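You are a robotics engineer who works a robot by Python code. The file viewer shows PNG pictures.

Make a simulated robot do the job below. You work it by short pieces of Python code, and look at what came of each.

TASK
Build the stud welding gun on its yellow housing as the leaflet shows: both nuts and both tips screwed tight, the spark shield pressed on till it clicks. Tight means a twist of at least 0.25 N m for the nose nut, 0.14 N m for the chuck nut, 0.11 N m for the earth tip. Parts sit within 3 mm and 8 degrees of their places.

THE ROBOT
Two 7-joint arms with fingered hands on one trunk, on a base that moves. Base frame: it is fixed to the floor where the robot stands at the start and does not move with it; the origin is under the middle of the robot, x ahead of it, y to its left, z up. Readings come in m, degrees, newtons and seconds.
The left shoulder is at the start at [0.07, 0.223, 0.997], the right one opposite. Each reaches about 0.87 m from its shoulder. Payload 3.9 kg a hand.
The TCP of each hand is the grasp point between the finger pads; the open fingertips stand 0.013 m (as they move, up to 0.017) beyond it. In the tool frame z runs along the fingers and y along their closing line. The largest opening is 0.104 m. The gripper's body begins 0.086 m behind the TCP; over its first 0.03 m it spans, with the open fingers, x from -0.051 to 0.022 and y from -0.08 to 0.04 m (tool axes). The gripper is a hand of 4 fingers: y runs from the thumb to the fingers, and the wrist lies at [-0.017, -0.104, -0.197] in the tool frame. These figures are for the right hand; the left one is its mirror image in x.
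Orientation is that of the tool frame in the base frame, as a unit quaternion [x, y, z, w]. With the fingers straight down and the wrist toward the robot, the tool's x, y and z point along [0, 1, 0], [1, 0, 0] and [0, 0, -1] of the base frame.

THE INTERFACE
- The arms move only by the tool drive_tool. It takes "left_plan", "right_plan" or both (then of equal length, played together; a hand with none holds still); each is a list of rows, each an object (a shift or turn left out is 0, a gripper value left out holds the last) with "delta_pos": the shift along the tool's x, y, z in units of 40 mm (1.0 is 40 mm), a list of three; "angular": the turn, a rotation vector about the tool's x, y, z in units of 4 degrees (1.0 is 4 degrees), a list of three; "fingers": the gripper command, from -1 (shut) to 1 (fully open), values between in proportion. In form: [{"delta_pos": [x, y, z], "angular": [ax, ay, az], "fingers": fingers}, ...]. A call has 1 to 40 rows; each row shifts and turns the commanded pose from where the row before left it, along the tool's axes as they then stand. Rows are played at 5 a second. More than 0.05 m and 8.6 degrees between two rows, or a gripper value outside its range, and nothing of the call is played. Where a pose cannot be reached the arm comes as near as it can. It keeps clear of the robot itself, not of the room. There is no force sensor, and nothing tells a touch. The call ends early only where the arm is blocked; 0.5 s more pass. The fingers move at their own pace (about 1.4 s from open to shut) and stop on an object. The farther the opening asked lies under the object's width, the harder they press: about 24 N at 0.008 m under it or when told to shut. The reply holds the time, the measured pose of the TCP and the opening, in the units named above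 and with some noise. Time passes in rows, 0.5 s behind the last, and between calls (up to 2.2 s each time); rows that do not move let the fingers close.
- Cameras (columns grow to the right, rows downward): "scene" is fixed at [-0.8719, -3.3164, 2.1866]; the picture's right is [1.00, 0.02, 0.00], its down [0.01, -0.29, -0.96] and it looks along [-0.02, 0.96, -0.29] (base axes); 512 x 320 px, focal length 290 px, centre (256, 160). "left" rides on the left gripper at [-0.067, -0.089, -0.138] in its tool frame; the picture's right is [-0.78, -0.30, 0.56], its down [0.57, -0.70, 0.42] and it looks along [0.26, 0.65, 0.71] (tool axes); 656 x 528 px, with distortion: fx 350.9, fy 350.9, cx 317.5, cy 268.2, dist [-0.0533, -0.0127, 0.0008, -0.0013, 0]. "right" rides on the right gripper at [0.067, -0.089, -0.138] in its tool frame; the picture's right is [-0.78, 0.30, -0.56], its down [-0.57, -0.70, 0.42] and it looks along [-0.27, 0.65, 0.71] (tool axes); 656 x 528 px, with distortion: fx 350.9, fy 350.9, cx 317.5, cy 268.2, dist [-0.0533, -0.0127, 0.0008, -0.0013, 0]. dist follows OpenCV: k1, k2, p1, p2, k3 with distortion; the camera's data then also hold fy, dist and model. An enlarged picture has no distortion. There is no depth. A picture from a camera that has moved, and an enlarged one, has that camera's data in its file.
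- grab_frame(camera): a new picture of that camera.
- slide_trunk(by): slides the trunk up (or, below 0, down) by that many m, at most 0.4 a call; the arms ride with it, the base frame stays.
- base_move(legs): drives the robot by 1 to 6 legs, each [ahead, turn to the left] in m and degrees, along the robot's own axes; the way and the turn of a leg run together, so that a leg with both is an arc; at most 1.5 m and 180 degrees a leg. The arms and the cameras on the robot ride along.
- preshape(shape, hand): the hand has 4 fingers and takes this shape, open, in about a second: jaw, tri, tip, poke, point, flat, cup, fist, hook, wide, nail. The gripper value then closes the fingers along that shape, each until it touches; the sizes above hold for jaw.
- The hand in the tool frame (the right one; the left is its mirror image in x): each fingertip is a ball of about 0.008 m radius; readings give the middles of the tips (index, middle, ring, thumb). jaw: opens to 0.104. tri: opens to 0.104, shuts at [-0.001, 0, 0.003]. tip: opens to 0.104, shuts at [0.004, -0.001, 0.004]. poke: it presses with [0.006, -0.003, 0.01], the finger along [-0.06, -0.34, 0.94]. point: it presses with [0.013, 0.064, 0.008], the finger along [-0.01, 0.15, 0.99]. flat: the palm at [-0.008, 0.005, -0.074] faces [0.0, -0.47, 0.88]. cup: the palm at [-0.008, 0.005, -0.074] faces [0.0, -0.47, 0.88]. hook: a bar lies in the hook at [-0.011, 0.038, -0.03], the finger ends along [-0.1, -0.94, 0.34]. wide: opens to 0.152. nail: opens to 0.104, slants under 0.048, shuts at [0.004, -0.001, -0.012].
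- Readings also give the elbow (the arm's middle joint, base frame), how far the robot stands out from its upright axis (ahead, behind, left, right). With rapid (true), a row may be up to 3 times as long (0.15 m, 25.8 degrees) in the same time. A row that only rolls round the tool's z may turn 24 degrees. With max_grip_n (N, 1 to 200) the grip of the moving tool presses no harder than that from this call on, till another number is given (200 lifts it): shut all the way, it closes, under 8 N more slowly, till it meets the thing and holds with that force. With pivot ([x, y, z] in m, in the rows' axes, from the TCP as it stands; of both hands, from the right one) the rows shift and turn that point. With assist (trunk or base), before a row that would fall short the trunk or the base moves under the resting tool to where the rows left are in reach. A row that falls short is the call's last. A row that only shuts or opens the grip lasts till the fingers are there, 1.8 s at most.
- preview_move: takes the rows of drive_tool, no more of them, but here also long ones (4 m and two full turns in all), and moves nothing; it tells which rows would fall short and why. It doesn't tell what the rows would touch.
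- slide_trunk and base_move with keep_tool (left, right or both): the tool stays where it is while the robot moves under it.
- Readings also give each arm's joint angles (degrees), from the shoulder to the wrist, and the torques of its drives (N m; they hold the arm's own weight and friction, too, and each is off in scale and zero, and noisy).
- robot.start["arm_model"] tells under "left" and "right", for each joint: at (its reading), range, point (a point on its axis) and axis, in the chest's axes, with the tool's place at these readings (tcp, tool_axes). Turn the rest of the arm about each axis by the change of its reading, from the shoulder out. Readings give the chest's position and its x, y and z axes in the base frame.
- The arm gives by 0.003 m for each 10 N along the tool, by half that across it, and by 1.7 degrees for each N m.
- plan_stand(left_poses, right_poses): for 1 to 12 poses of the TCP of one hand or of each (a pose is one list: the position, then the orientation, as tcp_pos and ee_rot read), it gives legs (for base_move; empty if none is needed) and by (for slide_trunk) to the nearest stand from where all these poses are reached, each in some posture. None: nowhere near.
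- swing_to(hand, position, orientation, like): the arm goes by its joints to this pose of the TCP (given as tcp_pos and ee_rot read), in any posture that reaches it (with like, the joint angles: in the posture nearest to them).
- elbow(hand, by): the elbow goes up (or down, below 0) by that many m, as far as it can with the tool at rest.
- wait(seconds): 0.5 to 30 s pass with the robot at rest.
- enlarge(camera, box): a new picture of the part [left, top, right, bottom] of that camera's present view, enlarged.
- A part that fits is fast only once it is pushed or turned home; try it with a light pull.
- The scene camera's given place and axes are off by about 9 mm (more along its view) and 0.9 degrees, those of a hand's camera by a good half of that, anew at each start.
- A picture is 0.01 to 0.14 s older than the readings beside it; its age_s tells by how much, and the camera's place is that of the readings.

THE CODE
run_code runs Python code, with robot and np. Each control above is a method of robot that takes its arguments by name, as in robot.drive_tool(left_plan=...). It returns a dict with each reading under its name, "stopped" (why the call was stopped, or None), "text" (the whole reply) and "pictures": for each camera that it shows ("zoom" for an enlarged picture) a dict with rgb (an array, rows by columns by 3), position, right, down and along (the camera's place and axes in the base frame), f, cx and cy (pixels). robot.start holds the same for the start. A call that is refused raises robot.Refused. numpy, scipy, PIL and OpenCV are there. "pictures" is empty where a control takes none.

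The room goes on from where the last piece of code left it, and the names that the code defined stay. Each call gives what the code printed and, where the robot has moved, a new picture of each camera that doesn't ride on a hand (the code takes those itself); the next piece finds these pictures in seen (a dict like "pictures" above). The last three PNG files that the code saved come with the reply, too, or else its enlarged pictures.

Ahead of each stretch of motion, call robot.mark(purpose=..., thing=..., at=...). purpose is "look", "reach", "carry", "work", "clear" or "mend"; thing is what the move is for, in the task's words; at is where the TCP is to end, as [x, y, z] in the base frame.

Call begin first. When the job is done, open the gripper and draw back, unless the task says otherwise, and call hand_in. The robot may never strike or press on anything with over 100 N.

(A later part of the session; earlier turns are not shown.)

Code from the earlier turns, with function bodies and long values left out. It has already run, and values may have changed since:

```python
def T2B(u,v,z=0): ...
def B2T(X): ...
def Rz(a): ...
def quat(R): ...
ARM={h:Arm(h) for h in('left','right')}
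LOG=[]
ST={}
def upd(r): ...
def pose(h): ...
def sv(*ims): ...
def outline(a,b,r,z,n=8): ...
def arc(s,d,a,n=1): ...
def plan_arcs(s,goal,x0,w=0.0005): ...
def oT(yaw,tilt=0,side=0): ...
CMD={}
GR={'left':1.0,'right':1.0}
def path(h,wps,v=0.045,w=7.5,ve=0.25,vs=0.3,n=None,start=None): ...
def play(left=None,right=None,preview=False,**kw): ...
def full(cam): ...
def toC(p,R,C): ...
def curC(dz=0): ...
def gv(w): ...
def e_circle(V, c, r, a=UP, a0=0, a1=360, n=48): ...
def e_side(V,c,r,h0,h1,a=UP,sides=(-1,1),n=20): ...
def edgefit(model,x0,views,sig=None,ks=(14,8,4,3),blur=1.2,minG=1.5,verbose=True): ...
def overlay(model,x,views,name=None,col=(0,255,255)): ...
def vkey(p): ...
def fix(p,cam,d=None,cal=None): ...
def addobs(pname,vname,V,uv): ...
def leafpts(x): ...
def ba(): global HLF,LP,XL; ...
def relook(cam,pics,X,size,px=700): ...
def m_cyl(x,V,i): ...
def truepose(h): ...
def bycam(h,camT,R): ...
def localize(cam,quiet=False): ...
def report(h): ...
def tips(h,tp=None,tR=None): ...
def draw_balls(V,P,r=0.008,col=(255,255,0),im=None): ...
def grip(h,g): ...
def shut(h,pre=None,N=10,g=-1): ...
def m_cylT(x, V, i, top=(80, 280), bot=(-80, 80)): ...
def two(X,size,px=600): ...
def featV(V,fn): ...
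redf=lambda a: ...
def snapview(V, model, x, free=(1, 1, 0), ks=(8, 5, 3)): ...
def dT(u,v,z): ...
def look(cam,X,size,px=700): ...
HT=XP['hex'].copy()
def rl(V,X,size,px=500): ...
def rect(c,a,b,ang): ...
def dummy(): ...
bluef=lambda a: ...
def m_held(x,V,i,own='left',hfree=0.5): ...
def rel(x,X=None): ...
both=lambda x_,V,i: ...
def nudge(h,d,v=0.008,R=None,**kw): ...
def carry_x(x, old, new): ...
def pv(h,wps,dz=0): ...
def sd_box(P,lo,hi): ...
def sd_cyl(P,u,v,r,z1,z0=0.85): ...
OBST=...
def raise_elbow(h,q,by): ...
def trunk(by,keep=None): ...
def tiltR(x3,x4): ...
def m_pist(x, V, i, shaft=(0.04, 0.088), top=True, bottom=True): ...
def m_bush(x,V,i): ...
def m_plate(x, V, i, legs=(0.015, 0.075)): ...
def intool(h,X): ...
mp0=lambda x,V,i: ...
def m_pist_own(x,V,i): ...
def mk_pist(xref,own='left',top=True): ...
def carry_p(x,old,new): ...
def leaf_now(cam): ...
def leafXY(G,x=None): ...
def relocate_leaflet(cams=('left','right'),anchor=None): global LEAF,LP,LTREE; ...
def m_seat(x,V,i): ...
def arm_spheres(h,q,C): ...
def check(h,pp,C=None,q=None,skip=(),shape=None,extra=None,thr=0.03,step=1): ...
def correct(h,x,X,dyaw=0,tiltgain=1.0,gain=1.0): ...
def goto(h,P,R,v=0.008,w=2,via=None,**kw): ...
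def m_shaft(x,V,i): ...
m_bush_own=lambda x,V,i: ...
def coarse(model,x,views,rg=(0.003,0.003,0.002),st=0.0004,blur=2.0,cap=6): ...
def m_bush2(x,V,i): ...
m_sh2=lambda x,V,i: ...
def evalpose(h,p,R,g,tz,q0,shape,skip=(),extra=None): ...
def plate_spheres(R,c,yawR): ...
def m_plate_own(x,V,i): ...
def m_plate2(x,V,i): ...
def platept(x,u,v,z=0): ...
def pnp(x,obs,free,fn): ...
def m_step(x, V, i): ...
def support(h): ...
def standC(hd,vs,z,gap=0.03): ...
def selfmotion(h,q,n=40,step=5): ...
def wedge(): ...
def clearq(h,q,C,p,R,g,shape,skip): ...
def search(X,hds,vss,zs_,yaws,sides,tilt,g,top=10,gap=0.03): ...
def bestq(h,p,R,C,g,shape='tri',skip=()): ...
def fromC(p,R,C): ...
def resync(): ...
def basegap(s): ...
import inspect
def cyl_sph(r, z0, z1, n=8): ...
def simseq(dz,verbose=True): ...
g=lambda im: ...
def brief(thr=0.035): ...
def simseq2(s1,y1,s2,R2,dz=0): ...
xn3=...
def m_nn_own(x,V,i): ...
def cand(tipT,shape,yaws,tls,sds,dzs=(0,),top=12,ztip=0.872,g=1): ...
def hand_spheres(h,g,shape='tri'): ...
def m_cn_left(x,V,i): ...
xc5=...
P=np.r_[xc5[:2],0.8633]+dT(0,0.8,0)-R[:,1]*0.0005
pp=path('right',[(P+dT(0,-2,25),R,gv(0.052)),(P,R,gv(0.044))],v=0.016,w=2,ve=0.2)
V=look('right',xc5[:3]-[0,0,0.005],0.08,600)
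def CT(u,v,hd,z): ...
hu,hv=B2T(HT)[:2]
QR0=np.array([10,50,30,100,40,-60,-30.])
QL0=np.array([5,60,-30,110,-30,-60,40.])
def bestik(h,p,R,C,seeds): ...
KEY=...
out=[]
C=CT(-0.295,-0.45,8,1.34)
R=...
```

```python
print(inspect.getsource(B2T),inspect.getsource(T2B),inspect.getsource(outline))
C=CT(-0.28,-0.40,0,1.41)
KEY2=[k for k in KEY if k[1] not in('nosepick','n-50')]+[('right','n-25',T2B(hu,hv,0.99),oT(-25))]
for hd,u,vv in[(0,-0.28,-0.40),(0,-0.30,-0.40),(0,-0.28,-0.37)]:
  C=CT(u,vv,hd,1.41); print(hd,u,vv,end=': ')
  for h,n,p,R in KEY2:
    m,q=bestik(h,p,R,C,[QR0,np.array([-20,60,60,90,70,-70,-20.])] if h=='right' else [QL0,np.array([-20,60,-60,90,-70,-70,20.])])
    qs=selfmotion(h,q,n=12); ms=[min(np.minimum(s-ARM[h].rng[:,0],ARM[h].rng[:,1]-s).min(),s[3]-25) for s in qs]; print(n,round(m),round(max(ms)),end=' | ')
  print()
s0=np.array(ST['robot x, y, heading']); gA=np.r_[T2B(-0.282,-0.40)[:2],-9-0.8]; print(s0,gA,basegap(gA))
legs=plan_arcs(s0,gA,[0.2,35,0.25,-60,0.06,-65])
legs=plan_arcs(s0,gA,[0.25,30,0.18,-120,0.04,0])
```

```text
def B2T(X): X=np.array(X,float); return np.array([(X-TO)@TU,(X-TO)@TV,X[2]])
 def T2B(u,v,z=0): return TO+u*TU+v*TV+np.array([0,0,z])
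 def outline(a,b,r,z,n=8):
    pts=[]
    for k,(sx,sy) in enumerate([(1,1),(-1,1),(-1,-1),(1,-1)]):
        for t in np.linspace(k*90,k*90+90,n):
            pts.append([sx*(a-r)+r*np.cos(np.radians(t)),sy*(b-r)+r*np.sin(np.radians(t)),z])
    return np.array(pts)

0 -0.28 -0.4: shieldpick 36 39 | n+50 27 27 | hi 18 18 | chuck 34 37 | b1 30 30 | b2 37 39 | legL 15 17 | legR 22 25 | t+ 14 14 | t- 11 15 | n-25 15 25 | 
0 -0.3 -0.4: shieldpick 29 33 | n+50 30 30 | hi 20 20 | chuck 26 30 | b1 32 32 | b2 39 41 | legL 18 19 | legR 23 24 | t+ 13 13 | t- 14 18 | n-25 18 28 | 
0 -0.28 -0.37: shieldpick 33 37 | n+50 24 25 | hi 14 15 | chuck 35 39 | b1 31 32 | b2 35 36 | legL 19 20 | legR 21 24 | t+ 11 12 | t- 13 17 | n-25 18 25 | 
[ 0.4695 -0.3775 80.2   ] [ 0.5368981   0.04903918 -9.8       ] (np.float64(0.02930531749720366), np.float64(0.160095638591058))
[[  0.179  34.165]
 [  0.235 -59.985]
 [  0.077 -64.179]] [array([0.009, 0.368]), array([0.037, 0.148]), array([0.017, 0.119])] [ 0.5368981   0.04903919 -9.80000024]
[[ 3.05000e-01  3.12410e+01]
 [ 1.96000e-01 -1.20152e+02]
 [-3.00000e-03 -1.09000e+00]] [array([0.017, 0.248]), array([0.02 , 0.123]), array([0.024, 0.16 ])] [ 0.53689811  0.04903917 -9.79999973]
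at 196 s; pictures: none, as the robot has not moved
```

```python
gA=np.r_[T2B(-0.293,-0.41)[:2],-9-0.8]
legs=plan_arcs(s0,gA,[0.3,26,0.17,-116])
def drive_sim(legs,z,keep,qs,n=10):
    # keep: {hand:(p,R)} fixed in the room; others ride rigidly
    c=s0.copy(); res={}
    for d,a_ in legs:
        for s in arc(c,d,a_,n):
            C=(np.array([s[0],s[1],z]),Rz(s[2]))
            for h in qs:
                if h in keep: p,R=keep[h]
                else: p,R,_,_=ARM[h].fk(qs[h]); p=C[0]+C[1]@p; R=C[1]@R
                qs[h]=check(h,[(p,R,GR[h])],C,qs[h],thr=None)
                r=res.setdefault(h,dict(ok=True,mm=999,j4=999,cl={})); r['ok']&=check.ok; r['mm']=min(r['mm'],check.mm); r['j4']=min(r['j4'],qs[h][3])
                for k,v in check.res.items():
                    if v[0]<r['cl'].get(k,(0.12,))[0]: r['cl'][k]=(round(v[0],3),v[2])
        c=s
    for h in res: print(h,res[h],qs[h].round(),B2T(arm_spheres(h,qs[h],C)[3][3]).round(2))
    return C
for hp,yaw,dz in[((0.42,-0.68,0.96),66,0.26),((0.40,-0.66,0.98),60,0.22),((0.40,-0.66,1.0),55,0.2)]:
    pp=path('right',[(CMD['right'][0]+dT(0,-3,25),None),(T2B(0.50,-0.62,0.935),oT(70)),(T2B(*hp),oT(yaw))],v=0.035); qr=check('right',pp,thr=0.04)
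    qs={'right':qr,'left':np.array(ST['left_joint angles'])}
    C=drive_sim(legs,ST['chest position'][2]+dz,{'right':(T2B(*hp)+[0,0,dz],oT(yaw))},qs)
    p,R,_,_=ARM['left'].fk(qs['left']); print('left ends',B2T(C[0]+C[1]@p))
```

```text
[[   0.333   27.586]
 [   0.142 -117.586]] [array([0.019, 0.221]), array([0.028, 0.129])] [ 0.52446921  0.04088307 -9.79999943]
right 9 rows; ik True jmargin 13 q [-53.  46.  81. 111.  85. -84. -11.] elb [ 0.14 -0.97  1.  ] {'table': (9, 0, 'hand0'), 'sill': (40, 1, 'wrist'), 'nose': (39, 3, 'hand11')}
right {'ok': False, 'mm': np.float64(1.0), 'j4': np.float64(23.822385480675617), 'cl': {'leaflet': (np.float64(0.116), 'hand0')}} [ 69.  36. -13.  50.  72. -96. -52.] [ 0.06 -0.74  1.31]
left {'ok': True, 'mm': np.float64(7.900000000000006), 'j4': np.float64(136.1), 'cl': {'cabinet': (np.float64(0.113), 'hand12'), 'leaflet': (np.float64(0.08), 'hand8')}} [  4.  73. -34. 136.  -7. -56.  81.] [-0.18  0.08  1.24]
left ends [ 0.2434062  -0.19103942  1.11941207]
right 9 rows; ik True jmargin 12 q [-54.  46.  81. 118.  82. -84.   1.] elb [ 0.14 -0.97  1.  ] {'table': (10, 0, 'hand0'), 'sill': (40, 1, 'wrist'), 'nose': (37, 3, 'hand11')}
right {'ok': False, 'mm': np.float64(1.0), 'j4': np.float64(36.15712716649896), 'cl': {'leaflet': (np.float64(0.09), 'hand0')}} [ 63.  42. -17.  68.  78. -93. -36.] [ 0.04 -0.77  1.25]
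left {'ok': True, 'mm': np.float64(7.900000000000006), 'j4': np.float64(136.1), 'cl': {'cabinet': (np.float64(0.073), 'hand12'), 'leaflet': (np.float64(0.059), 'hand8'), 'legL': (np.float64(0.119), 'hand26')}} [  4.  73. -34. 136.  -7. -56.  81.] [-0.18  0.08  1.2 ]
left ends [ 0.2434062  -0.19103942  1.07941207]
right 10 rows; ik True jmargin 11 q [-55.  48.  83. 119.  80. -86.   7.] elb [ 0.15 -0.97  1.01] {'leaflet': (39, 9, 'hand3'), 'table': (9, 0, 'hand0'), 'sill': (39, 1, 'wrist'), 'nose': (38, 3, 'hand11')}
right {'ok': False, 'mm': np.float64(1.0), 'j4': np.float64(39.886976504103224), 'cl': {'leaflet': (np.float64(0.09), 'hand0')}} [ 64.  45. -20.  70.  79. -91. -29.] [ 0.04 -0.78  1.24]
left {'ok': True, 'mm': np.float64(7.900000000000006), 'j4': np.float64(136.1), 'cl': {'cabinet': (np.float64(0.053), 'hand12'), 'leaflet': (np.float64(0.05), 'hand8'), 'legL': (np.float64(0.104), 'hand26')}} [  4.  73. -34. 136.  -7. -56.  81.] [-0.18  0.08  1.18]
left ends [ 0.2434062  -0.19103942  1.05941207]
at 196 s; pictures: none, as the robot has not moved
```

```python
dz=0.20
pp1=path('right',[(CMD['right'][0]+dT(0,-3,25),None),(T2B(0.51,-0.61,0.925),oT(72)),(T2B(0.46,-0.67,0.96),oT(70))],v=0.035); qr=check('right',pp1,thr=0.04)
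C1=curC(dz); st=(pp1[-1][0]+[0,0,dz],pp1[-1][1])
Cend=CT(-0.293,-0.41,-0.8,C1[0][2]); pe,Re_=toC(T2B(0.23,-0.63,1.16),oT(15),Cend); pF=C1[0]+C1[1]@pe; RF=C1[1]@Re_; print(B2T(pF))
pp2=path('right',[(T2B(0.37,-0.55,1.19),oT(76)),(T2B(0.19,-0.37,1.19),oT(88)),(pF,RF)],start=st,v=0.048); qr=check('right',pp2,C1,qr,thr=0.08)
qs={'right':qr,'left':np.array(ST['left_joint angles'])}
C=drive_sim(legs,C1[0][2],{},qs,n=16)
for h in qs:
    p,R,_,_=ARM[h].fk(qs[h]); print(h,'ends',B2T(C[0]+C[1]@p))
```

```text
right 8 rows; ik True jmargin 15 q [-51.  53.  79.  99.  87. -84. -19.] elb [ 0.17 -0.94  1.01] {'table': (9, 0, 'hand0'), 'sill': (39, 1, 'wrist'), 'nose': (36, 3, 'hand11')}
[-0.05856472 -0.30565247  1.1599474 ]
right 17 rows; ik True jmargin 15 q [-39. 127.  43. 129.  85. -40.  50.] elb [ 0.18 -0.69  1.44] {'leaflet': (48, 2, 'hand4')}
right {'ok': True, 'mm': np.float64(15.134670296522614), 'j4': np.float64(128.86532970347739), 'cl': {'legL': (np.float64(0.113), 'hand11')}} [-39. 127.  43. 129.  85. -40.  50.] [-0.15 -0.86  1.44]
left {'ok': True, 'mm': np.float64(7.900000000000006), 'j4': np.float64(136.1), 'cl': {'cabinet': (np.float64(0.053), 'hand12'), 'leaflet': (np.float64(0.05), 'hand8'), 'legL': (np.float64(0.104), 'hand26')}} [  4.  73. -34. 136.  -7. -56.  81.] [-0.18  0.08  1.18]
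right ends [ 0.22997601 -0.62999282  1.15999646]
left ends [ 0.2434062  -0.19103942  1.05941207]
at 196 s; pictures: none, as the robot has not moved
```

```python
robot.mark(purpose='carry',thing='chuck nut',at=T2B(0.22,-0.62,0.865).tolist())
play(right=pp1)
trunk(dz)
pp2=path('right',[(T2B(0.38,-0.56,1.195),oT(76)),(T2B(0.19,-0.37,1.19),oT(88)),(pF,RF)],v=0.047); check('right',pp2,thr=0.08)
play(right=pp2)
qs={h:np.array(ST[h+'_joint angles']) for h in('left','right')}
C=drive_sim(legs,ST['chest position'][2],{},qs,n=16)
for h in qs:
    p,R,_,_=ARM[h].fk(qs[h]); print(h,'ends',B2T(C[0]+C[1]@p))
print(ST['right_opening'],ST['right_fingertips'])
```

```text
right t 197.9 T [ 0.4597 -0.6698  0.9594] err mm [-0.2  0.2 -0.6] deg [ 0.28  0.16 -0.07] open 0.0184 q [-47.5, 52.8, 79.2, 98.9, 84.9, -86.7, -19.2] elb [ 0.17 -0.94  1.  ]
left t 200.9 [ 0.2  0.7 -0.4] [4.7, 73.5, -33.5, 136.5, -6.5, -56.4, 80.9] [-0.77 -0.71  1.18]
right t 200.9 [-0.3  0.4 -0.8] [-47.4, 53.0, 79.4, 98.7, 85.0, -87.0, -19.2] [ 0.17 -0.94  1.2 ]
chest [0.4728, -0.3749, 1.2778]
right 17 rows; ik True jmargin 15 q [-34. 128.  39. 129.  87. -39.  50.] elb [ 0.17 -0.69  1.44] {'leaflet': (54, 2, 'hand4')}
right t 204.6 T [-0.0592 -0.3068  1.1606] err mm [-0.8 -1.1  0.7] deg [-0.11 -0.01 -0.36] open 0.0171 q [-35.8, 127.7, 40.0, 129.2, 86.0, -40.0, 50.6] elb [ 0.17 -0.69  1.44]
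left {'ok': True, 'mm': np.float64(7.800000000000011), 'j4': np.float64(136.2), 'cl': {'cabinet': (np.float64(0.053), 'hand12'), 'leaflet': (np.float64(0.049), 'hand8'), 'legL': (np.float64(0.104), 'hand26')}} [  5.  73. -34. 136.  -7. -56.  81.] [-0.18  0.08  1.18]
right {'ok': True, 'mm': np.float64(14.800000000000011), 'j4': np.float64(129.2), 'cl': {'legL': (np.float64(0.113), 'hand11')}} [-36. 128.  40. 129.  86. -40.  51.] [-0.15 -0.86  1.44]
left ends [ 0.24323644 -0.19085911  1.05903349]
right ends [ 0.22883422 -0.63046471  1.16081865]
0.0171 [[0.0087, 0.0146, 0.0053], [-0.0109, 0.0136, 0.004], [-0.0299, -0.0055, -0.0634], [0.0, -0.0223, 0.0026]]
at 205 s; pictures: scene
```

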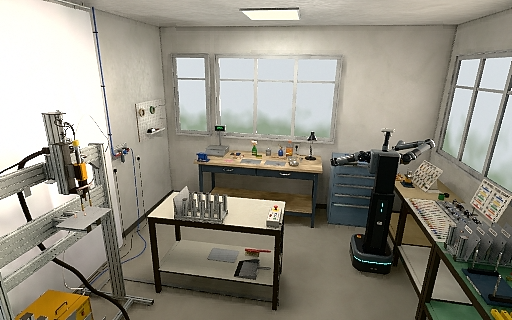

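```python
tp,tR=truepose('right'); x0=xc5.copy(); x0[:3]=tp+tR@np.array([-0.001,-0.002,-0.003])
V=look('right',x0[:3]-[0,0,0.005],0.06,700)
def m_cn_own(x,V,i):
    a=tiltR(x[3],x[4])[:,2]; c=x[:3]
    return [e_circle(V,c,x[5],a,-150,20,24),e_circle(V,c,x[9],a,0,360,24),e_circle(V,c-a*x[8],x[6]-0.0004,a,-75,10,14)]+e_side(V,c,x[6],-x[8]+0.0015,-x[7]-0.001,a,sides=(-1,),n=8)
x1=edgefit(m_cn_own,coarse(m_cn_own,x0,[V],rg=(.004,.004,.001)),[V],sig=[.003,.003,.002,.15,.15,0,0,0,0,0],ks=(14,10,6,4)); print(intool('right',x1[:3])*1000,np.degrees(x1[3:5]))
sv(('a.png',draw_balls(V,tips('right'),im=overlay(m_cn_own,x1,[V]))))
```

```text
fit inliers 0.91 med px 0.32
[-1.20933923 -1.02886407 -2.76234426] [-3.3544098  -2.28992219]
at 205 s; pictures: a.png
```

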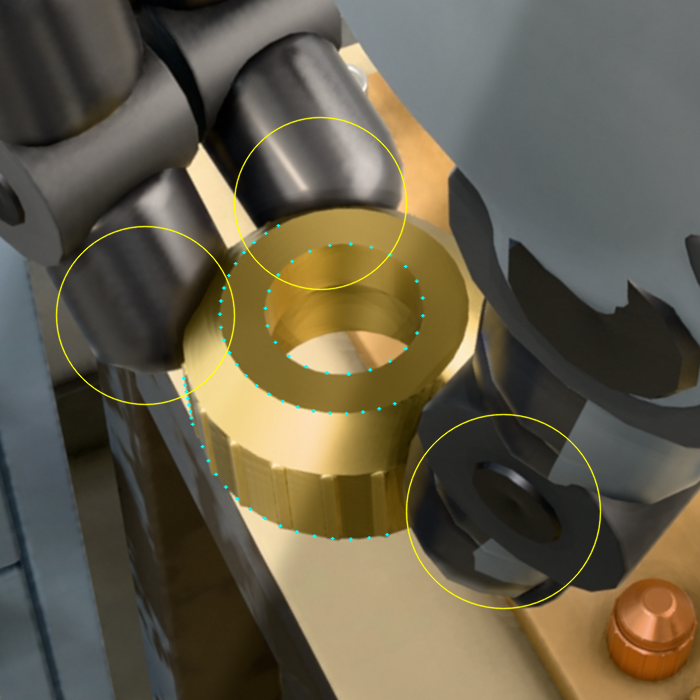

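```python
localize('right'); BV205=look('right',T2B(0.10,-0.14,0.87),0.3,900); sv(('a.png',BV205['rgb']))
robot.mark(purpose='carry',thing='chuck nut',at=T2B(0.22,-0.62,0.865).tolist())
r=upd(robot.base_move(legs=[[float(a_),float(b_)] for a_,b_ in legs])); resync()
s=np.array(ST['robot x, y, heading']); print(r['text'][:200]); print(s,B2T(np.r_[s[:2],0]),basegap(s))
for h in('left','right'): print(h,B2T(CMD[h][0]),ST[h+'_joint angles'],ST[h+'_opening'])
```

```text
loc r204.6 18 rms 0.43 [ 0.05 -1.2  -0.51] [-0.124  0.041 -0.111]
time: 211.8
left_tcp_pos: [1.0927, 0.1609, 1.0598]
left_ee_rot: [0.745, 0.622, 0.155, 0.187]
left_opening: 0.0612
left_shape: jaw
left_fingertips: [[-0.0098, 0.0379, 0.0042], [0.0114, 0.0385, 0.0037],
[  0.5291   0.0348 -10.7   ] [-0.2874746  -0.41528377  0.        ] (np.float64(0.03304431214363953), np.float64(0.17329105732667724))
left [ 0.25005668 -0.20276619  1.05989332] [4.5, 73.1, -33.7, 136.4, -7.1, -56.4, 80.9] 0.0612
right [ 0.22898988 -0.64317918  1.16131414] [-35.8, 127.5, 40.0, 129.0, 86.6, -39.7, 49.6] 0.0185
at 212 s; pictures: scene, a.png
```

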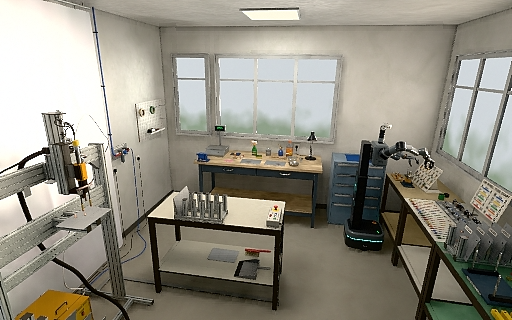

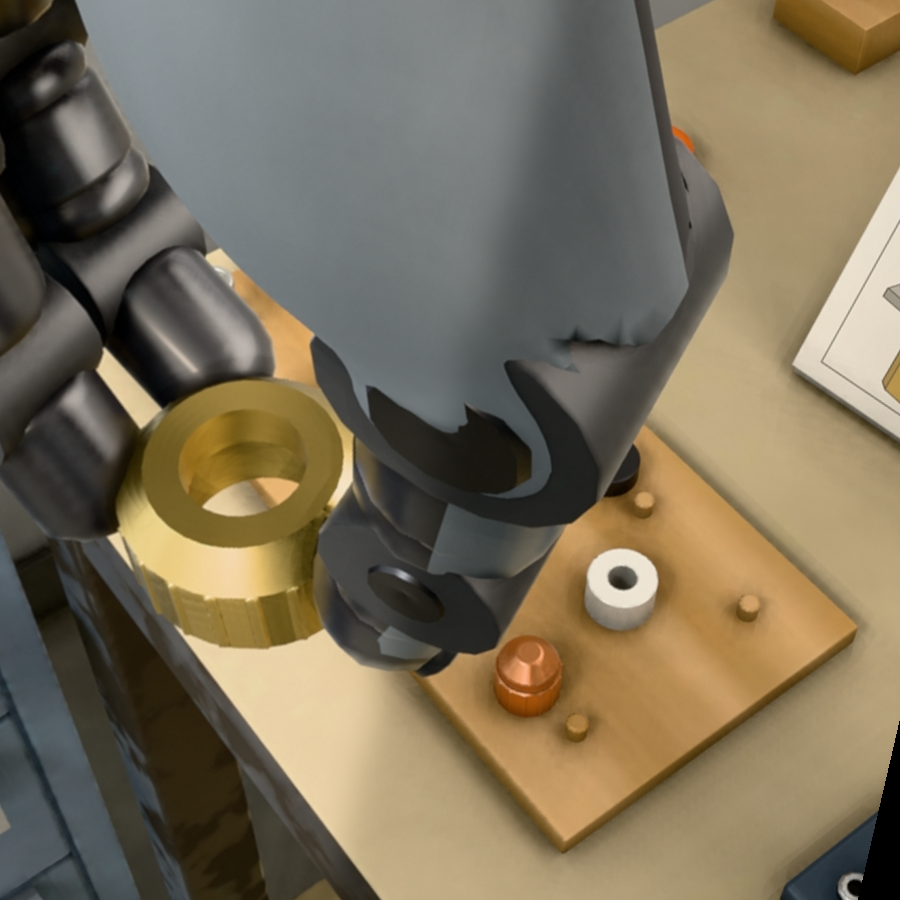

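```python
localize('right'); localize('left'); report('right'); report('left')
sv(('a.png',np.hstack([full('left')['rgb'],full('right')['rgb']])))
S3=T2B(0.18,-0.63); Rr=tiltR(x1[3],x1[4]).T
pp=path('right',[(S3+[0,0,0.93],oT(8)),(S3+[0,0,0.868],oT(8))],v=0.045); q=check('right',pp,thr=0.06)
NP=T2B(0.4633,-0.669,0.872)
pp=path('right',[(S3+[0,0,0.90],oT(8),gv(0.05)),(T2B(0.30,-0.675,0.94),oT(12),gv(0.07)),(NP+dT(-10,0,45),oT(15),gv(0.076)),(NP,oT(15))],start=pp[-1][:2]); q=check('right',pp,q=q,thr=0.06,skip=('nose',))
```

```text
loc r211.8 217 rms 0.45 [ 0.02  0.22 -0.55] [ 0.055  0.097 -0.089]
loc l211.8 212 rms 0.48 [0.01 0.35 0.14] [-0.021 -0.028  0.021]
right true-cmd mm [-0.1  0.  -0.9] deg [ 0.06  0.1  -0.09]
left true-cmd mm [0.6 0.1 0.3] deg [-0.02 -0.03  0.02]
right 10 rows; ik False jmargin 1 q [-65. 146.  18. 122. -13. -23. 142.] elb [-0.07 -0.83  1.41] {'leaflet': (53, 9, 'hand1'), 'table': (4, 9, 'hand0')}
right 11 rows; ik False jmargin 1 q [-65. 146.  32. 105.  55.  -9.  72.] elb [-0.06 -0.83  1.41] {'leaflet': (23, 10, 'hand25'), 'table': (8, 10, 'hand0'), 'shield': (40, 7, 'hand11')}
at 212 s; pictures: a.png
```

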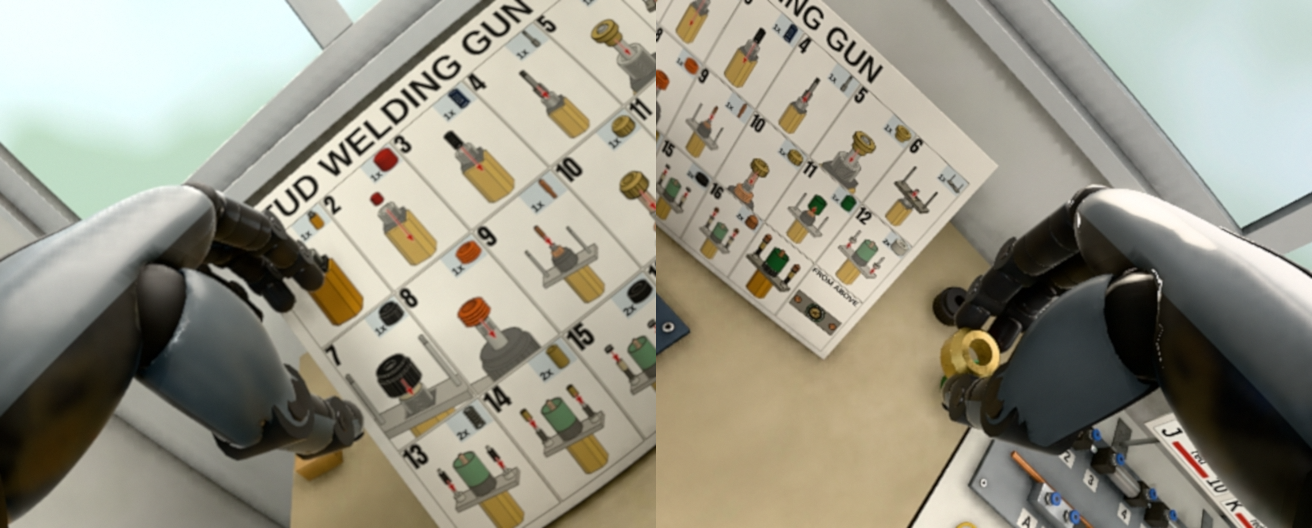

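```python
q=np.array(ST['right_joint angles']); C=curC(); qs=selfmotion('right',q,n=60)
E=sorted([(B2T(arm_spheres('right',s,C)[3][3]).round(2).tolist(),s.round().tolist()) for s in qs],key=lambda t:-t[0][2])
for e in E[::3]: print(e)
ppA=path('right',[(S3+[0,0,0.93],oT(8)),(S3+[0,0,0.868],oT(8))],v=0.045)
play(right=ppA,preview=True)
for by in(-0.2,-0.3,-0.35):
    q1=raise_elbow('right',q,by); print(by,np.round(q1)); q2=check('right',ppA,q=np.array(q1),thr=0.06); check('right',pp,q=q2,thr=0.06,skip=('nose',))
```

```text
([-0.16, -0.82, 1.5], [-17.0, 141.0, 19.0, 130.0, 97.0, -26.0, 49.0])
([-0.16, -0.86, 1.45], [-30.0, 130.0, 33.0, 129.0, 88.0, -37.0, 50.0])
([-0.16, -0.88, 1.42], [-49.0, 124.0, 54.0, 128.0, 84.0, -44.0, 49.0])
10 right hand would fall short: row 7, 8, 9, 10 (row 7: joint 1, 2 at its end (1 is at the shoulder); short by 0.007 m and 0.0 degrees; another posture of the arm reaches the last pose; with assist the robot looks for a place from which the rows are in reach)
right fingertips at the last pose, as now bent (base frame): [[0.972, -0.242, 0.862], [0.971, -0.261, 0.863], [0.951, -0.279, 0.93], [0.936, -0.249, 0.865]]
-0.2 [-70. 122.  75. 128.  80. -48.  48.]
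right 10 rows; ik False jmargin 1 q [-65. 146.  18. 122. -13. -23. 142.] elb [-0.07 -0.83  1.41] {'leaflet': (53, 9, 'hand1'), 'table': (4, 9, 'hand0')}
right 11 rows; ik False jmargin 1 q [-65. 146.  32. 105.  55.  -9.  72.] elb [-0.06 -0.83  1.41] {'leaflet': (23, 10, 'hand25'), 'table': (8, 10, 'hand0'), 'shield': (40, 7, 'hand11')}
-0.3 [-70. 122.  75. 128.  80. -48.  48.]
right 10 rows; ik False jmargin 1 q [-65. 146.  18. 122. -13. -23. 142.] elb [-0.07 -0.83  1.41] {'leaflet': (53, 9, 'hand1'), 'table': (4, 9, 'hand0')}
right 11 rows; ik False jmargin 1 q [-65. 146.  32. 105.  55.  -9.  72.] elb [-0.06 -0.83  1.41] {'leaflet': (23, 10, 'hand25'), 'table': (8, 10, 'hand0'), 'shield': (40, 7, 'hand11')}
-0.35 [-70. 122.  75. 128.  80. -48.  48.]
right 10 rows; ik False jmargin 1 q [-65. 146.  18. 122. -13. -23. 142.] elb [-0.07 -0.83  1.41] {'leaflet': (53, 9, 'hand1'), 'table': (4, 9, 'hand0')}
right 11 rows; ik False jmargin 1 q [-65. 146.  32. 105.  55.  -9.  72.] elb [-0.06 -0.83  1.41] {'leaflet': (23, 10, 'hand25'), 'table': (8, 10, 'hand0'), 'shield': (40, 7, 'hand11')}
at 212 s; pictures: scene
```

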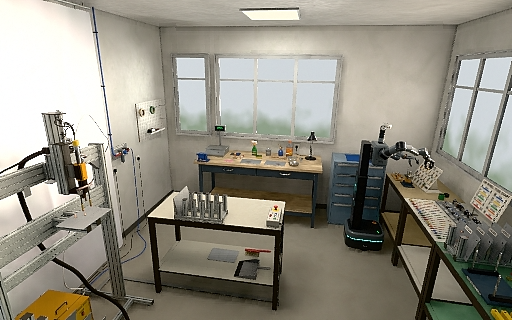

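```python
def jsim(h,qa,qb,C=None,n=30,thr=0.1):
    C=C or curC(); res={}; P=[]
    for t in np.linspace(0,1,n):
        qq=qa+(qb-qa)*t; p,R,_,_=ARM[h].fk(qq); p=C[0]+C[1]@p; R=C[1]@R; check(h,[(p,R,GR[h])],C,qq,thr=None); P.append(np.r_[B2T(p),np.degrees(np.arccos(-R[2,2]))])
        for k,v in check.res.items():
            if v[0]<res.get(k,(thr,))[0]: res[k]=(round(float(v[0]),3),v[2])
    P=np.array(P); print(res,'min',P.min(0).round(2),'max',P.max(0).round(2))
q=np.array(ST['right_joint angles'])
for X in[(0.18,-0.63,0.95),(0.18,-0.66,1.05),(0.2,-0.66,1.16),(0.3,-0.72,1.1)]:
    m,qb=bestik('right',T2B(*X),oT(8),C,[QR0,np.array([10,30,-20,100,20,-70,20.])]); qs=selfmotion('right',qb,n=30)
    print(X,'range'); 
    for s in sorted(qs,key=lambda s:s[1])[::max(1,len(qs)//5)]: print('  ',s.round(),B2T(arm_spheres('right',s,C)[3][3]).round(2),end=' '); jsim('right',q,s)
for X in[(0.30,-0.70,1.12),(0.36,-0.72,1.10),(0.40,-0.72,1.05)]:
    q2=check('right',path('right',[(T2B(*X),oT(15))]),thr=0.06); qs=selfmotion('right',q2,n=80); zs=[B2T(arm_spheres('right',s,C)[3][3])[2] for s in qs]; print(X,min(zs),qs[int(np.argmin(zs))].round(),min(s[0] for s in qs))
```

```text
(0.18, -0.63, 0.95) range
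   [ -5. -17.  -4. 127.  -9. -86. -16.] [-0.22 -0.55  1.  ] code161:4: RuntimeWarning: invalid value encountered in arccos
  qq=qa+(qb-qa)*t; p,R,_,_=ARM[h].fk(qq); p=C[0]+C[1]@p; R=C[1]@R; check(h,[(p,R,GR[h])],C,qq,thr=None); P.append(np.r_[B2T(p),np.degrees(np.arccos(-R[2,2]))])
{'panel2': (0.07, 'hand5'), 'bench2': (0.048, 'hand11'), 'table': (0.067, 'hand11'), 'leaflet': (0.093, 'hand1')} min [ 0.17 -0.9   0.93   nan] max [ 0.24 -0.63  1.18   nan]
   [ -6.  19. -16. 130.   9. -82.  15.] [-0.23 -0.73  1.  ] {'panel2': (0.081, 'hand4'), 'bench2': (0.072, 'hand4'), 'table': (0.079, 'hand0'), 'leaflet': (0.093, 'hand1')} min [ 0.17 -0.84  0.94   nan] max [ 0.23 -0.63  1.16   nan]
   [  3.  60. -33. 133.  22. -66.  49.] [-0.19 -0.88  1.12] {'table': (0.086, 'hand11'), 'leaflet': (0.093, 'hand1')} min [ 0.18 -0.8   0.95   nan] max [ 0.23 -0.63  1.16   nan]
   [ 26.  81. -60. 135.  23. -53.  71.] [-0.15 -0.91  1.23] {'table': (0.086, 'hand11'), 'leaflet': (0.093, 'hand1')} min [ 0.18 -0.78  0.95   nan] max [ 0.23 -0.63  1.16   nan]
   [ 45.  86. -80. 135.  21. -48.  81.] [-0.12 -0.91  1.28] {'table': (0.086, 'hand11'), 'leaflet': (0.093, 'hand1')} min [ 0.18 -0.78  0.95   nan] max [ 0.23 -0.63  1.16   nan]
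(0.18, -0.66, 1.05) range
   [  12.  -17.    5.  133.   -9. -106.  -20.] [-0.14 -0.55  1.02] {} min [ 0.18 -0.89  1.04   nan] max [ 0.24 -0.64  1.2    nan]
   [   9.   -9.    2.  134.   -3. -106.  -13.] [-0.15 -0.59  1.  ] {} min [ 0.18 -0.88  1.04   nan] max [ 0.24 -0.64  1.19   nan]
   [   7.    3.   -2.  136.    7. -105.   -1.] [-0.16 -0.65  1.  ] {} min [ 0.18 -0.86  1.04   nan] max [ 0.23 -0.64  1.18   nan]
   [   5.   16.   -5.  137.   16. -102.   10.] [-0.17 -0.71  1.01] {} min [ 0.18 -0.83  1.04   nan] max [ 0.23 -0.64  1.17   nan]
   [  4.  23.  -6. 138.  21. -99.  16.] [-0.18 -0.75  1.02] {} min [ 0.18 -0.82  1.04  0.02] max [ 0.23 -0.64  1.17  8.38]
(0.2, -0.66, 1.16) range
   [  23.   37.   -2.  137.   41. -110.   29.] [-0.09 -0.8   1.08] {} min [ 0.2  -0.8   1.15   nan] max [ 0.23 -0.64  1.19   nan]
   [  23.   39.   -2.  137.   43. -109.   30.] [-0.09 -0.81  1.09] {} min [ 0.2  -0.79  1.15   nan] max [ 0.23 -0.64  1.19   nan]
   [  22.   44.   -3.  137.   46. -106.   33.] [-0.1  -0.83  1.1 ] {} min [ 0.2  -0.79  1.15   nan] max [ 0.23 -0.64  1.19   nan]
   [  22.   50.   -4.  138.   50. -102.   36.] [-0.11 -0.85  1.12] {} min [ 0.2  -0.78  1.15   nan] max [ 0.23 -0.64  1.19   nan]
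   [  21.   53.   -4.  138.   52. -100.   38.] [-0.11 -0.86  1.13] {} min [ 0.2  -0.77  1.16  0.02] max [ 0.23 -0.64  1.19  4.95]
(0.3, -0.72, 1.1) range
   [  49.  -17.   37.  105.  -18. -103.  -34.] [-0.   -0.54  1.11] {'legR': (0.099, 'fore')} min [ 0.2  -1.05  1.1    nan] max [ 0.3  -0.64  1.38   nan]
   [  31.    9.   11.  109.   13. -104.   -6.] [-0.04 -0.68  1.05] {} min [ 0.23 -0.94  1.1    nan] max [ 0.3  -0.64  1.26   nan]
   [ 25.  45.  -7. 114.  44. -89.  20.] [-0.09 -0.83  1.11] {} min [ 0.23 -0.86  1.1    nan] max [ 0.3  -0.64  1.21   nan]
   [ 36.  80. -34. 117.  64. -63.  38.] [-0.11 -0.91  1.26] {} min [ 0.23 -0.8   1.1    nan] max [ 0.3  -0.64  1.19   nan]
   [ 115.   89. -128.  119.   72.  -34.   51.] [-0.11 -0.88  1.42] {} min [ 0.23 -0.78  1.1    nan] max [ 0.3  -0.64  1.18   nan]
   [  96.   92. -106.  119.   71.  -40.   48.] [-0.11 -0.89  1.39] {} min [ 0.23 -0.79  1.1    nan] max [ 0.3  -0.64  1.18   nan]
right 5 rows; ik True jmargin 9 q [-49. 138.  40. 110.  97. -28.  34.] elb [-0.11 -0.84  1.45] {}
(0.3, -0.7, 1.12) 1.4209953710836063 [-60. 133.  53. 110.  91. -33.  34.] -60.0
right 7 rows; ik True jmargin 1 q [-65. 146.  52.  92. 109. -28.  19.] elb [-0.06 -0.82  1.42] {}
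(0.36, -0.72, 1.1) 1.4204303743934101 [-65. 146.  52.  92. 109. -28.  19.] -64.70745088035635
right 8 rows; ik False jmargin 1 q [-65. 146.  44.  96.  93. -16.  35.] elb [-0.06 -0.82  1.42] {}
(0.4, -0.72, 1.05) 1.4167002094373524 [-65. 146.  44.  96.  93. -16.  35.] -65.0
at 212 s; pictures: none, as the robot has not moved
```

```python
X=S3+[0,0,0.935]; R=oT(8)
qb,ok=ARM['right'].ik(*toC(X,R,C),np.array([-2,45,-25,132,17,-73,37.])); print(qb.round(),ok); jsim('right',q,qb)
robot.mark(purpose='carry',thing='chuck nut',at=(S3+[0,0,0.8635]).tolist())
r=upd(robot.swing_to(hand='right',position=X.tolist(),orientation=list(map(float,quat(R))),like=qb.tolist()))
CMD['right']=[X,R]; p,Rm=pose('right'); print(ST['time'],(p-X)*1000,ST['right_joint angles'],ST['right_opening'],B2T(ST['right_elbow']))
```

```text
[ -3.  45. -26. 131.  17. -71.  36.] True
{'panel2': (0.086, 'hand4'), 'bench2': (0.083, 'hand4'), 'table': (0.071, 'hand0'), 'leaflet': (0.086, 'hand1')} min [ 0.18 -0.82  0.94   nan] max [ 0.23 -0.63  1.16   nan]
Traceback (most recent call last):
  File "code162", line 4, in <module>
    r=upd(robot.swing_to(hand='right',position=X.tolist(),orientation=list(map(float,quat(R))),like=qb.tolist()))
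          ~~~~~~~~~~~~~~^^^^^^^^^^^^^^^^^^^^^^^^^^^^^^^^^^^^^^^^^^^^^^^^^^^^^^^^^^^^^^^^^^^^^^^^^^^^^^^^^^^^^^^^
Refused: it found no way there; nothing moved
at 212 s; pictures: scene
```

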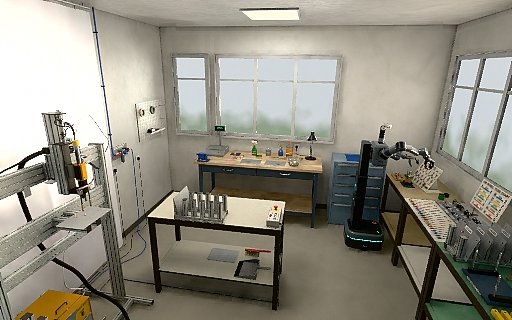

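```python
localize('right'); tp,tR=report('right'); x0=x1.copy(); x0[:3]=tp+tR@np.array([-0.0012,-0.001,-0.0028]); x0[3:5]=0
V=look('right',x0[:3]-[0,0,0.005],0.06,700)
x2=edgefit(m_cn_own,coarse(m_cn_own,x0,[V],rg=(.004,.004,.001)),[V],sig=[.003,.003,.002,.15,.15,0,0,0,0,0],ks=(14,10,6,4)); print(intool('right',x2[:3])*1000,np.degrees(x2[3:5]),B2T(x2[:3]))
sv(('a.png',draw_balls(V,tips('right'),im=overlay(m_cn_own,x2,[V]))),('b.png',full('right')['rgb']))
```

```text
right true-cmd mm [-0.1  0.  -0.9] deg [ 0.06  0.1  -0.09]
fit inliers 0.84 med px 0.24
[-1.47006533 -0.34770528 -3.23527761] [-0.66441558  2.64976074] [ 0.22886414 -0.64469233  1.16368935]
at 212 s; pictures: a.png, b.png
```

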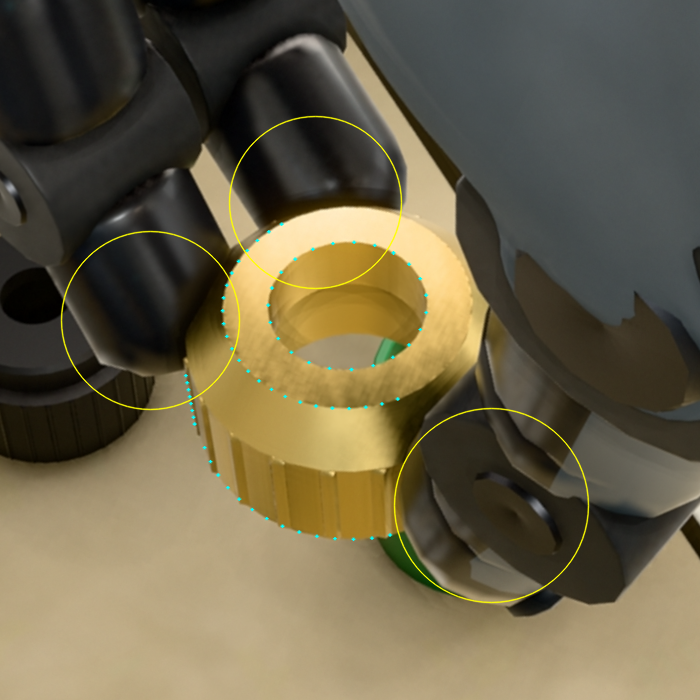

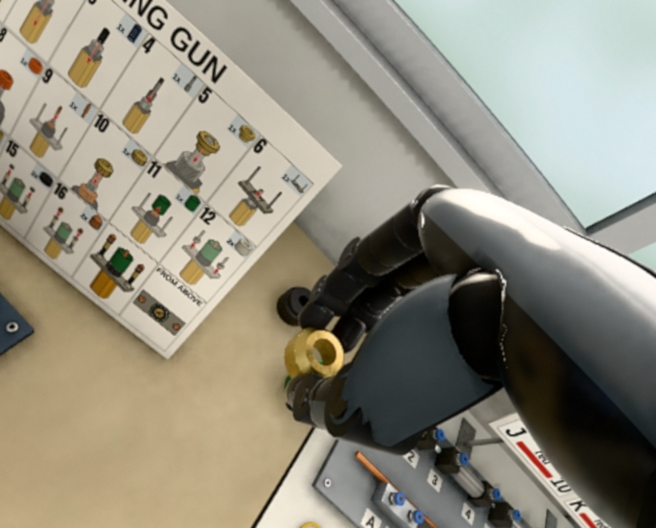

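```python
done=False
for Xt,seed in[((0.19,-0.65,0.95),[10,70,-42,133,22,-60,58]),((0.19,-0.66,1.0),[15,72,-40,133,30,-65,55]),((0.21,-0.66,1.05),[25,80,-45,132,40,-62,58]),((0.22,-0.66,1.12),[25,80,-30,132,55,-70,50])]:
    X=T2B(*Xt); R=oT(10); qb,ok=ARM['right'].ik(*toC(X,R,C),np.array(seed,float)); print(Xt,qb.round(),ok); jsim('right',q,qb)
    try:
        r=upd(robot.swing_to(hand='right',position=X.tolist(),orientation=list(map(float,quat(R))),like=qb.tolist())); done=True; break
    except robot.Refused as e: print('refused',e)
if done:
    CMD['right']=[X,R]; p,Rm=pose('right'); print(ST['time'],(p-X)*1000,ST['right_joint angles'],ST['right_opening'],B2T(ST['right_elbow']))
```

```text
(0.19, -0.65, 0.95) [ 10.  73. -40. 132.  28. -56.  55.] True
{'table': (0.086, 'hand11'), 'leaflet': (0.093, 'hand1')} min [ 0.19 -0.79  0.95   nan] max [ 0.23 -0.64  1.16   nan]
215.5 [ 0.32161756 -0.08003026  0.9       ] [9.1, 71.5, -37.9, 131.8, 28.2, -57.1, 53.0] 0.0172 [-0.17791727 -0.90244296  1.1751    ]
at 215 s; pictures: scene
```

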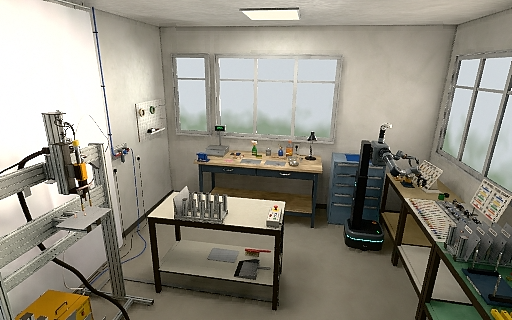

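```python
localize('right'); tp,tR=report('right'); x0=x2.copy(); x0[:3]=tp+tR@np.array([-0.0014,-0.0005,-0.003])
V=look('right',x0[:3]-[0,0,0.005],0.06,700)
x2=edgefit(m_cn_own,coarse(m_cn_own,x0,[V],rg=(.003,.003,.001)),[V],sig=[.003,.003,.002,.15,.15,0,0,0,0,0],ks=(14,10,6,4)); print(intool('right',x2[:3])*1000,np.degrees(x2[3:5]),B2T(x2[:3]))
sv(('a.png',draw_balls(V,tips('right'),im=overlay(m_cn_own,x2,[V]))))
S3=T2B(0.19,-0.645); Pd,Rd=correct('right',x2,S3+[0,0,0.8658+0.0005],tiltgain=0.6); print(B2T(Pd))
pp=path('right',[(Pd+[0,0,0.015],Rd),(Pd,Rd)],v=0.03,ve=0.1); q=check('right',pp,thr=0.06)
NP=T2B(0.4633,-0.669,0.872)
for yaw in(15,25,35):
    pp2=path('right',[(Pd+[0,0,0.03],Rd,gv(0.05)),(T2B(0.30,-0.665,0.935),oT(yaw*0.7),gv(0.07)),(NP+dT(-10,0,45),oT(yaw),gv(0.076)),(NP,oT(yaw))],start=pp[-1][:2]); check('right',pp2,q=q,thr=0.06,skip=('nose',))
```

```text
loc r215.5 98 rms 0.56 [-0.86 -0.45  0.99] [-0.061 -0.038 -0.012]
right true-cmd mm [-0.1 -0.1 -0.2] deg [-0.21 -0.04  0.02]
fit inliers 0.90 med px 0.25
[-1.93710972 -0.73348183 -2.85421123] [-1.81511528  3.05138346] [ 0.18949149 -0.65218219  0.95266631]
[ 0.19045471 -0.64272737  0.86369294]
right 6 rows; ik True jmargin 13 q [  7.  62. -45. 120.  19. -49.  52.] elb [-0.18 -0.88  1.13] {'leaflet': (50, 5, 'hand1'), 'table': (-1, 5, 'hand4')}
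right 11 rows; ik True jmargin 19 q [ 53.  33. -53.  49.  59. -40.   7.] elb [ 0.03 -0.74  1.16] {'leaflet': (23, 10, 'hand25'), 'table': (8, 10, 'hand0'), 'shield': (40, 9, 'hand12')}
right 11 rows; ik True jmargin 19 q [ 56.  31. -53.  43.  74. -41. -14.] elb [ 0.04 -0.73  1.17] {'leaflet': (39, 3, 'hand1'), 'table': (8, 10, 'hand0'), 'shield': (34, 9, 'hand12')}
right 11 rows; ik False jmargin 19 q [ 64.  23. -50.  21.  90. -46. -44.] elb [ 0.06 -0.68  1.19] {'leaflet': (35, 3, 'hand1'), 'table': (8, 10, 'hand0'), 'shield': (29, 7, 'hand11')}
at 215 s; pictures: a.png
```

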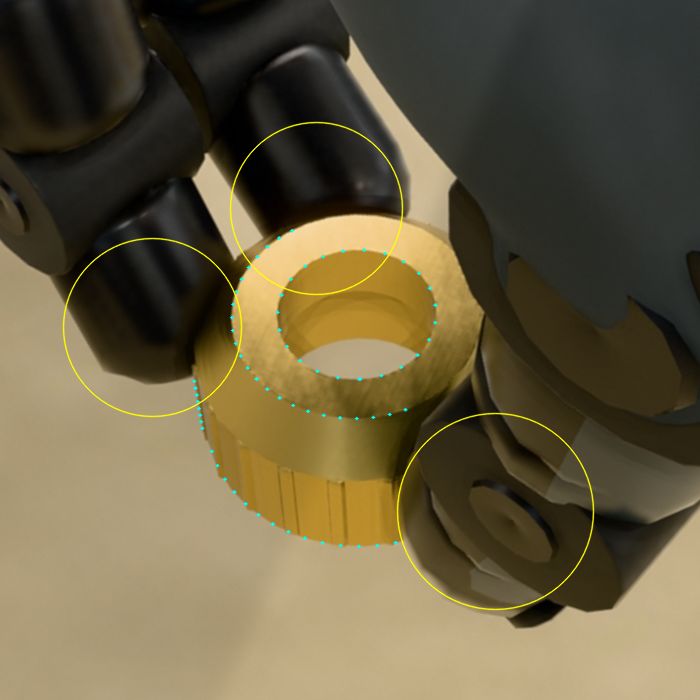

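```python
robot.mark(purpose='carry',thing='chuck nut',at=Pd.tolist())
play(right=pp+[(Pd,Rd,-1),(Pd,Rd,gv(0.042))])
OBST['cnut']=('c',0.19,-0.645,0.0145,0.866)
robot.mark(purpose='reach',thing='nose nut',at=NP.tolist())
pp2=path('right',[(Pd+[0,0,0.028],Rd,gv(0.045)),(T2B(0.29,-0.672,0.935),oT(17),gv(0.066)),(NP+dT(-25,-3,55),oT(23),gv(0.076)),(NP+dT(0,0,36),oT(23))],v=0.04); check('right',pp2,thr=0.05)
play(right=pp2)
```

```text
right t 219.1 T [ 0.1911 -0.6435  0.8638] err mm [ 0.5 -0.9  0.1] deg [-0.12 -0.53  0.13] open 0.0432 q [6.9, 62.3, -44.7, 120.2, 18.7, -48.9, 52.5] elb [-0.18 -0.88  1.13]
right 11 rows; ik True jmargin 19 q [ 56.  36. -53.  53.  69. -44.  -4.] elb [ 0.03 -0.76  1.17] {'leaflet': (46, 0, 'hand1'), 'table': (10, 0, 'hand4'), 'nose': (16, 10, 'hand11'), 'shield': (32, 7, 'hand11'), 'cnut': (7, 0, 'hand11')}
right t 221.8 T [ 0.4633 -0.6693  0.9097] err mm [-0.  -0.3  1.7] deg [0.   0.   0.13] open 0.0753 q [55.3, 35.9, -51.2, 52.4, 68.0, -44.6, -5.0] elb [ 0.03 -0.75  1.17]
at 222 s; pictures: scene
```

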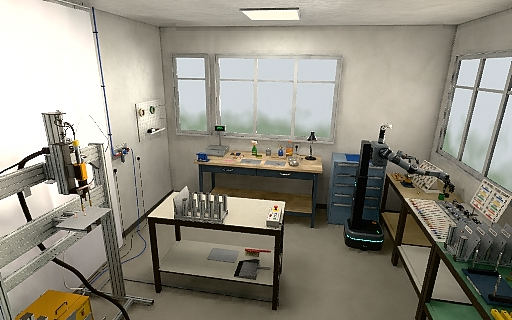

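```python
localize('right'); tp,tR=report('right'); x0=xn3.copy(); x0[:3]=T2B(0.4633,-0.669,0.887); x0[7]=0.0108; x0[8]=0.0365
V=look('right',x0[:3]-[0,0,0.015],0.11,700); V['rgb']=(255*(V['rgb']/255.)**0.6).astype(np.uint8)
xn5=edgefit(m_nn_own,coarse(m_nn_own,x0,[V],rg=(.005,.005,0)),[V],sig=[.003,.003,.001,0,0,0,0,0,0,0],ks=(10,6,4,3)); print(B2T(xn5[:3]),intool('right',xn5[:3])*1000)
sv(('a.png',draw_balls(V,tips('right'),im=overlay(m_nn_own,xn5,[V]))),('b.png',full('right')['rgb']))
```

```text
leaflet not in view
right true-cmd mm [-0.4 -1.3  0.9] deg [-0.11 -0.09  0.13]
fit inliers 0.57 med px 0.54
[ 0.46338237 -0.67044243  0.88699696] [-0.10417781  0.18717105 21.95234264]
at 222 s; pictures: a.png, b.png
```

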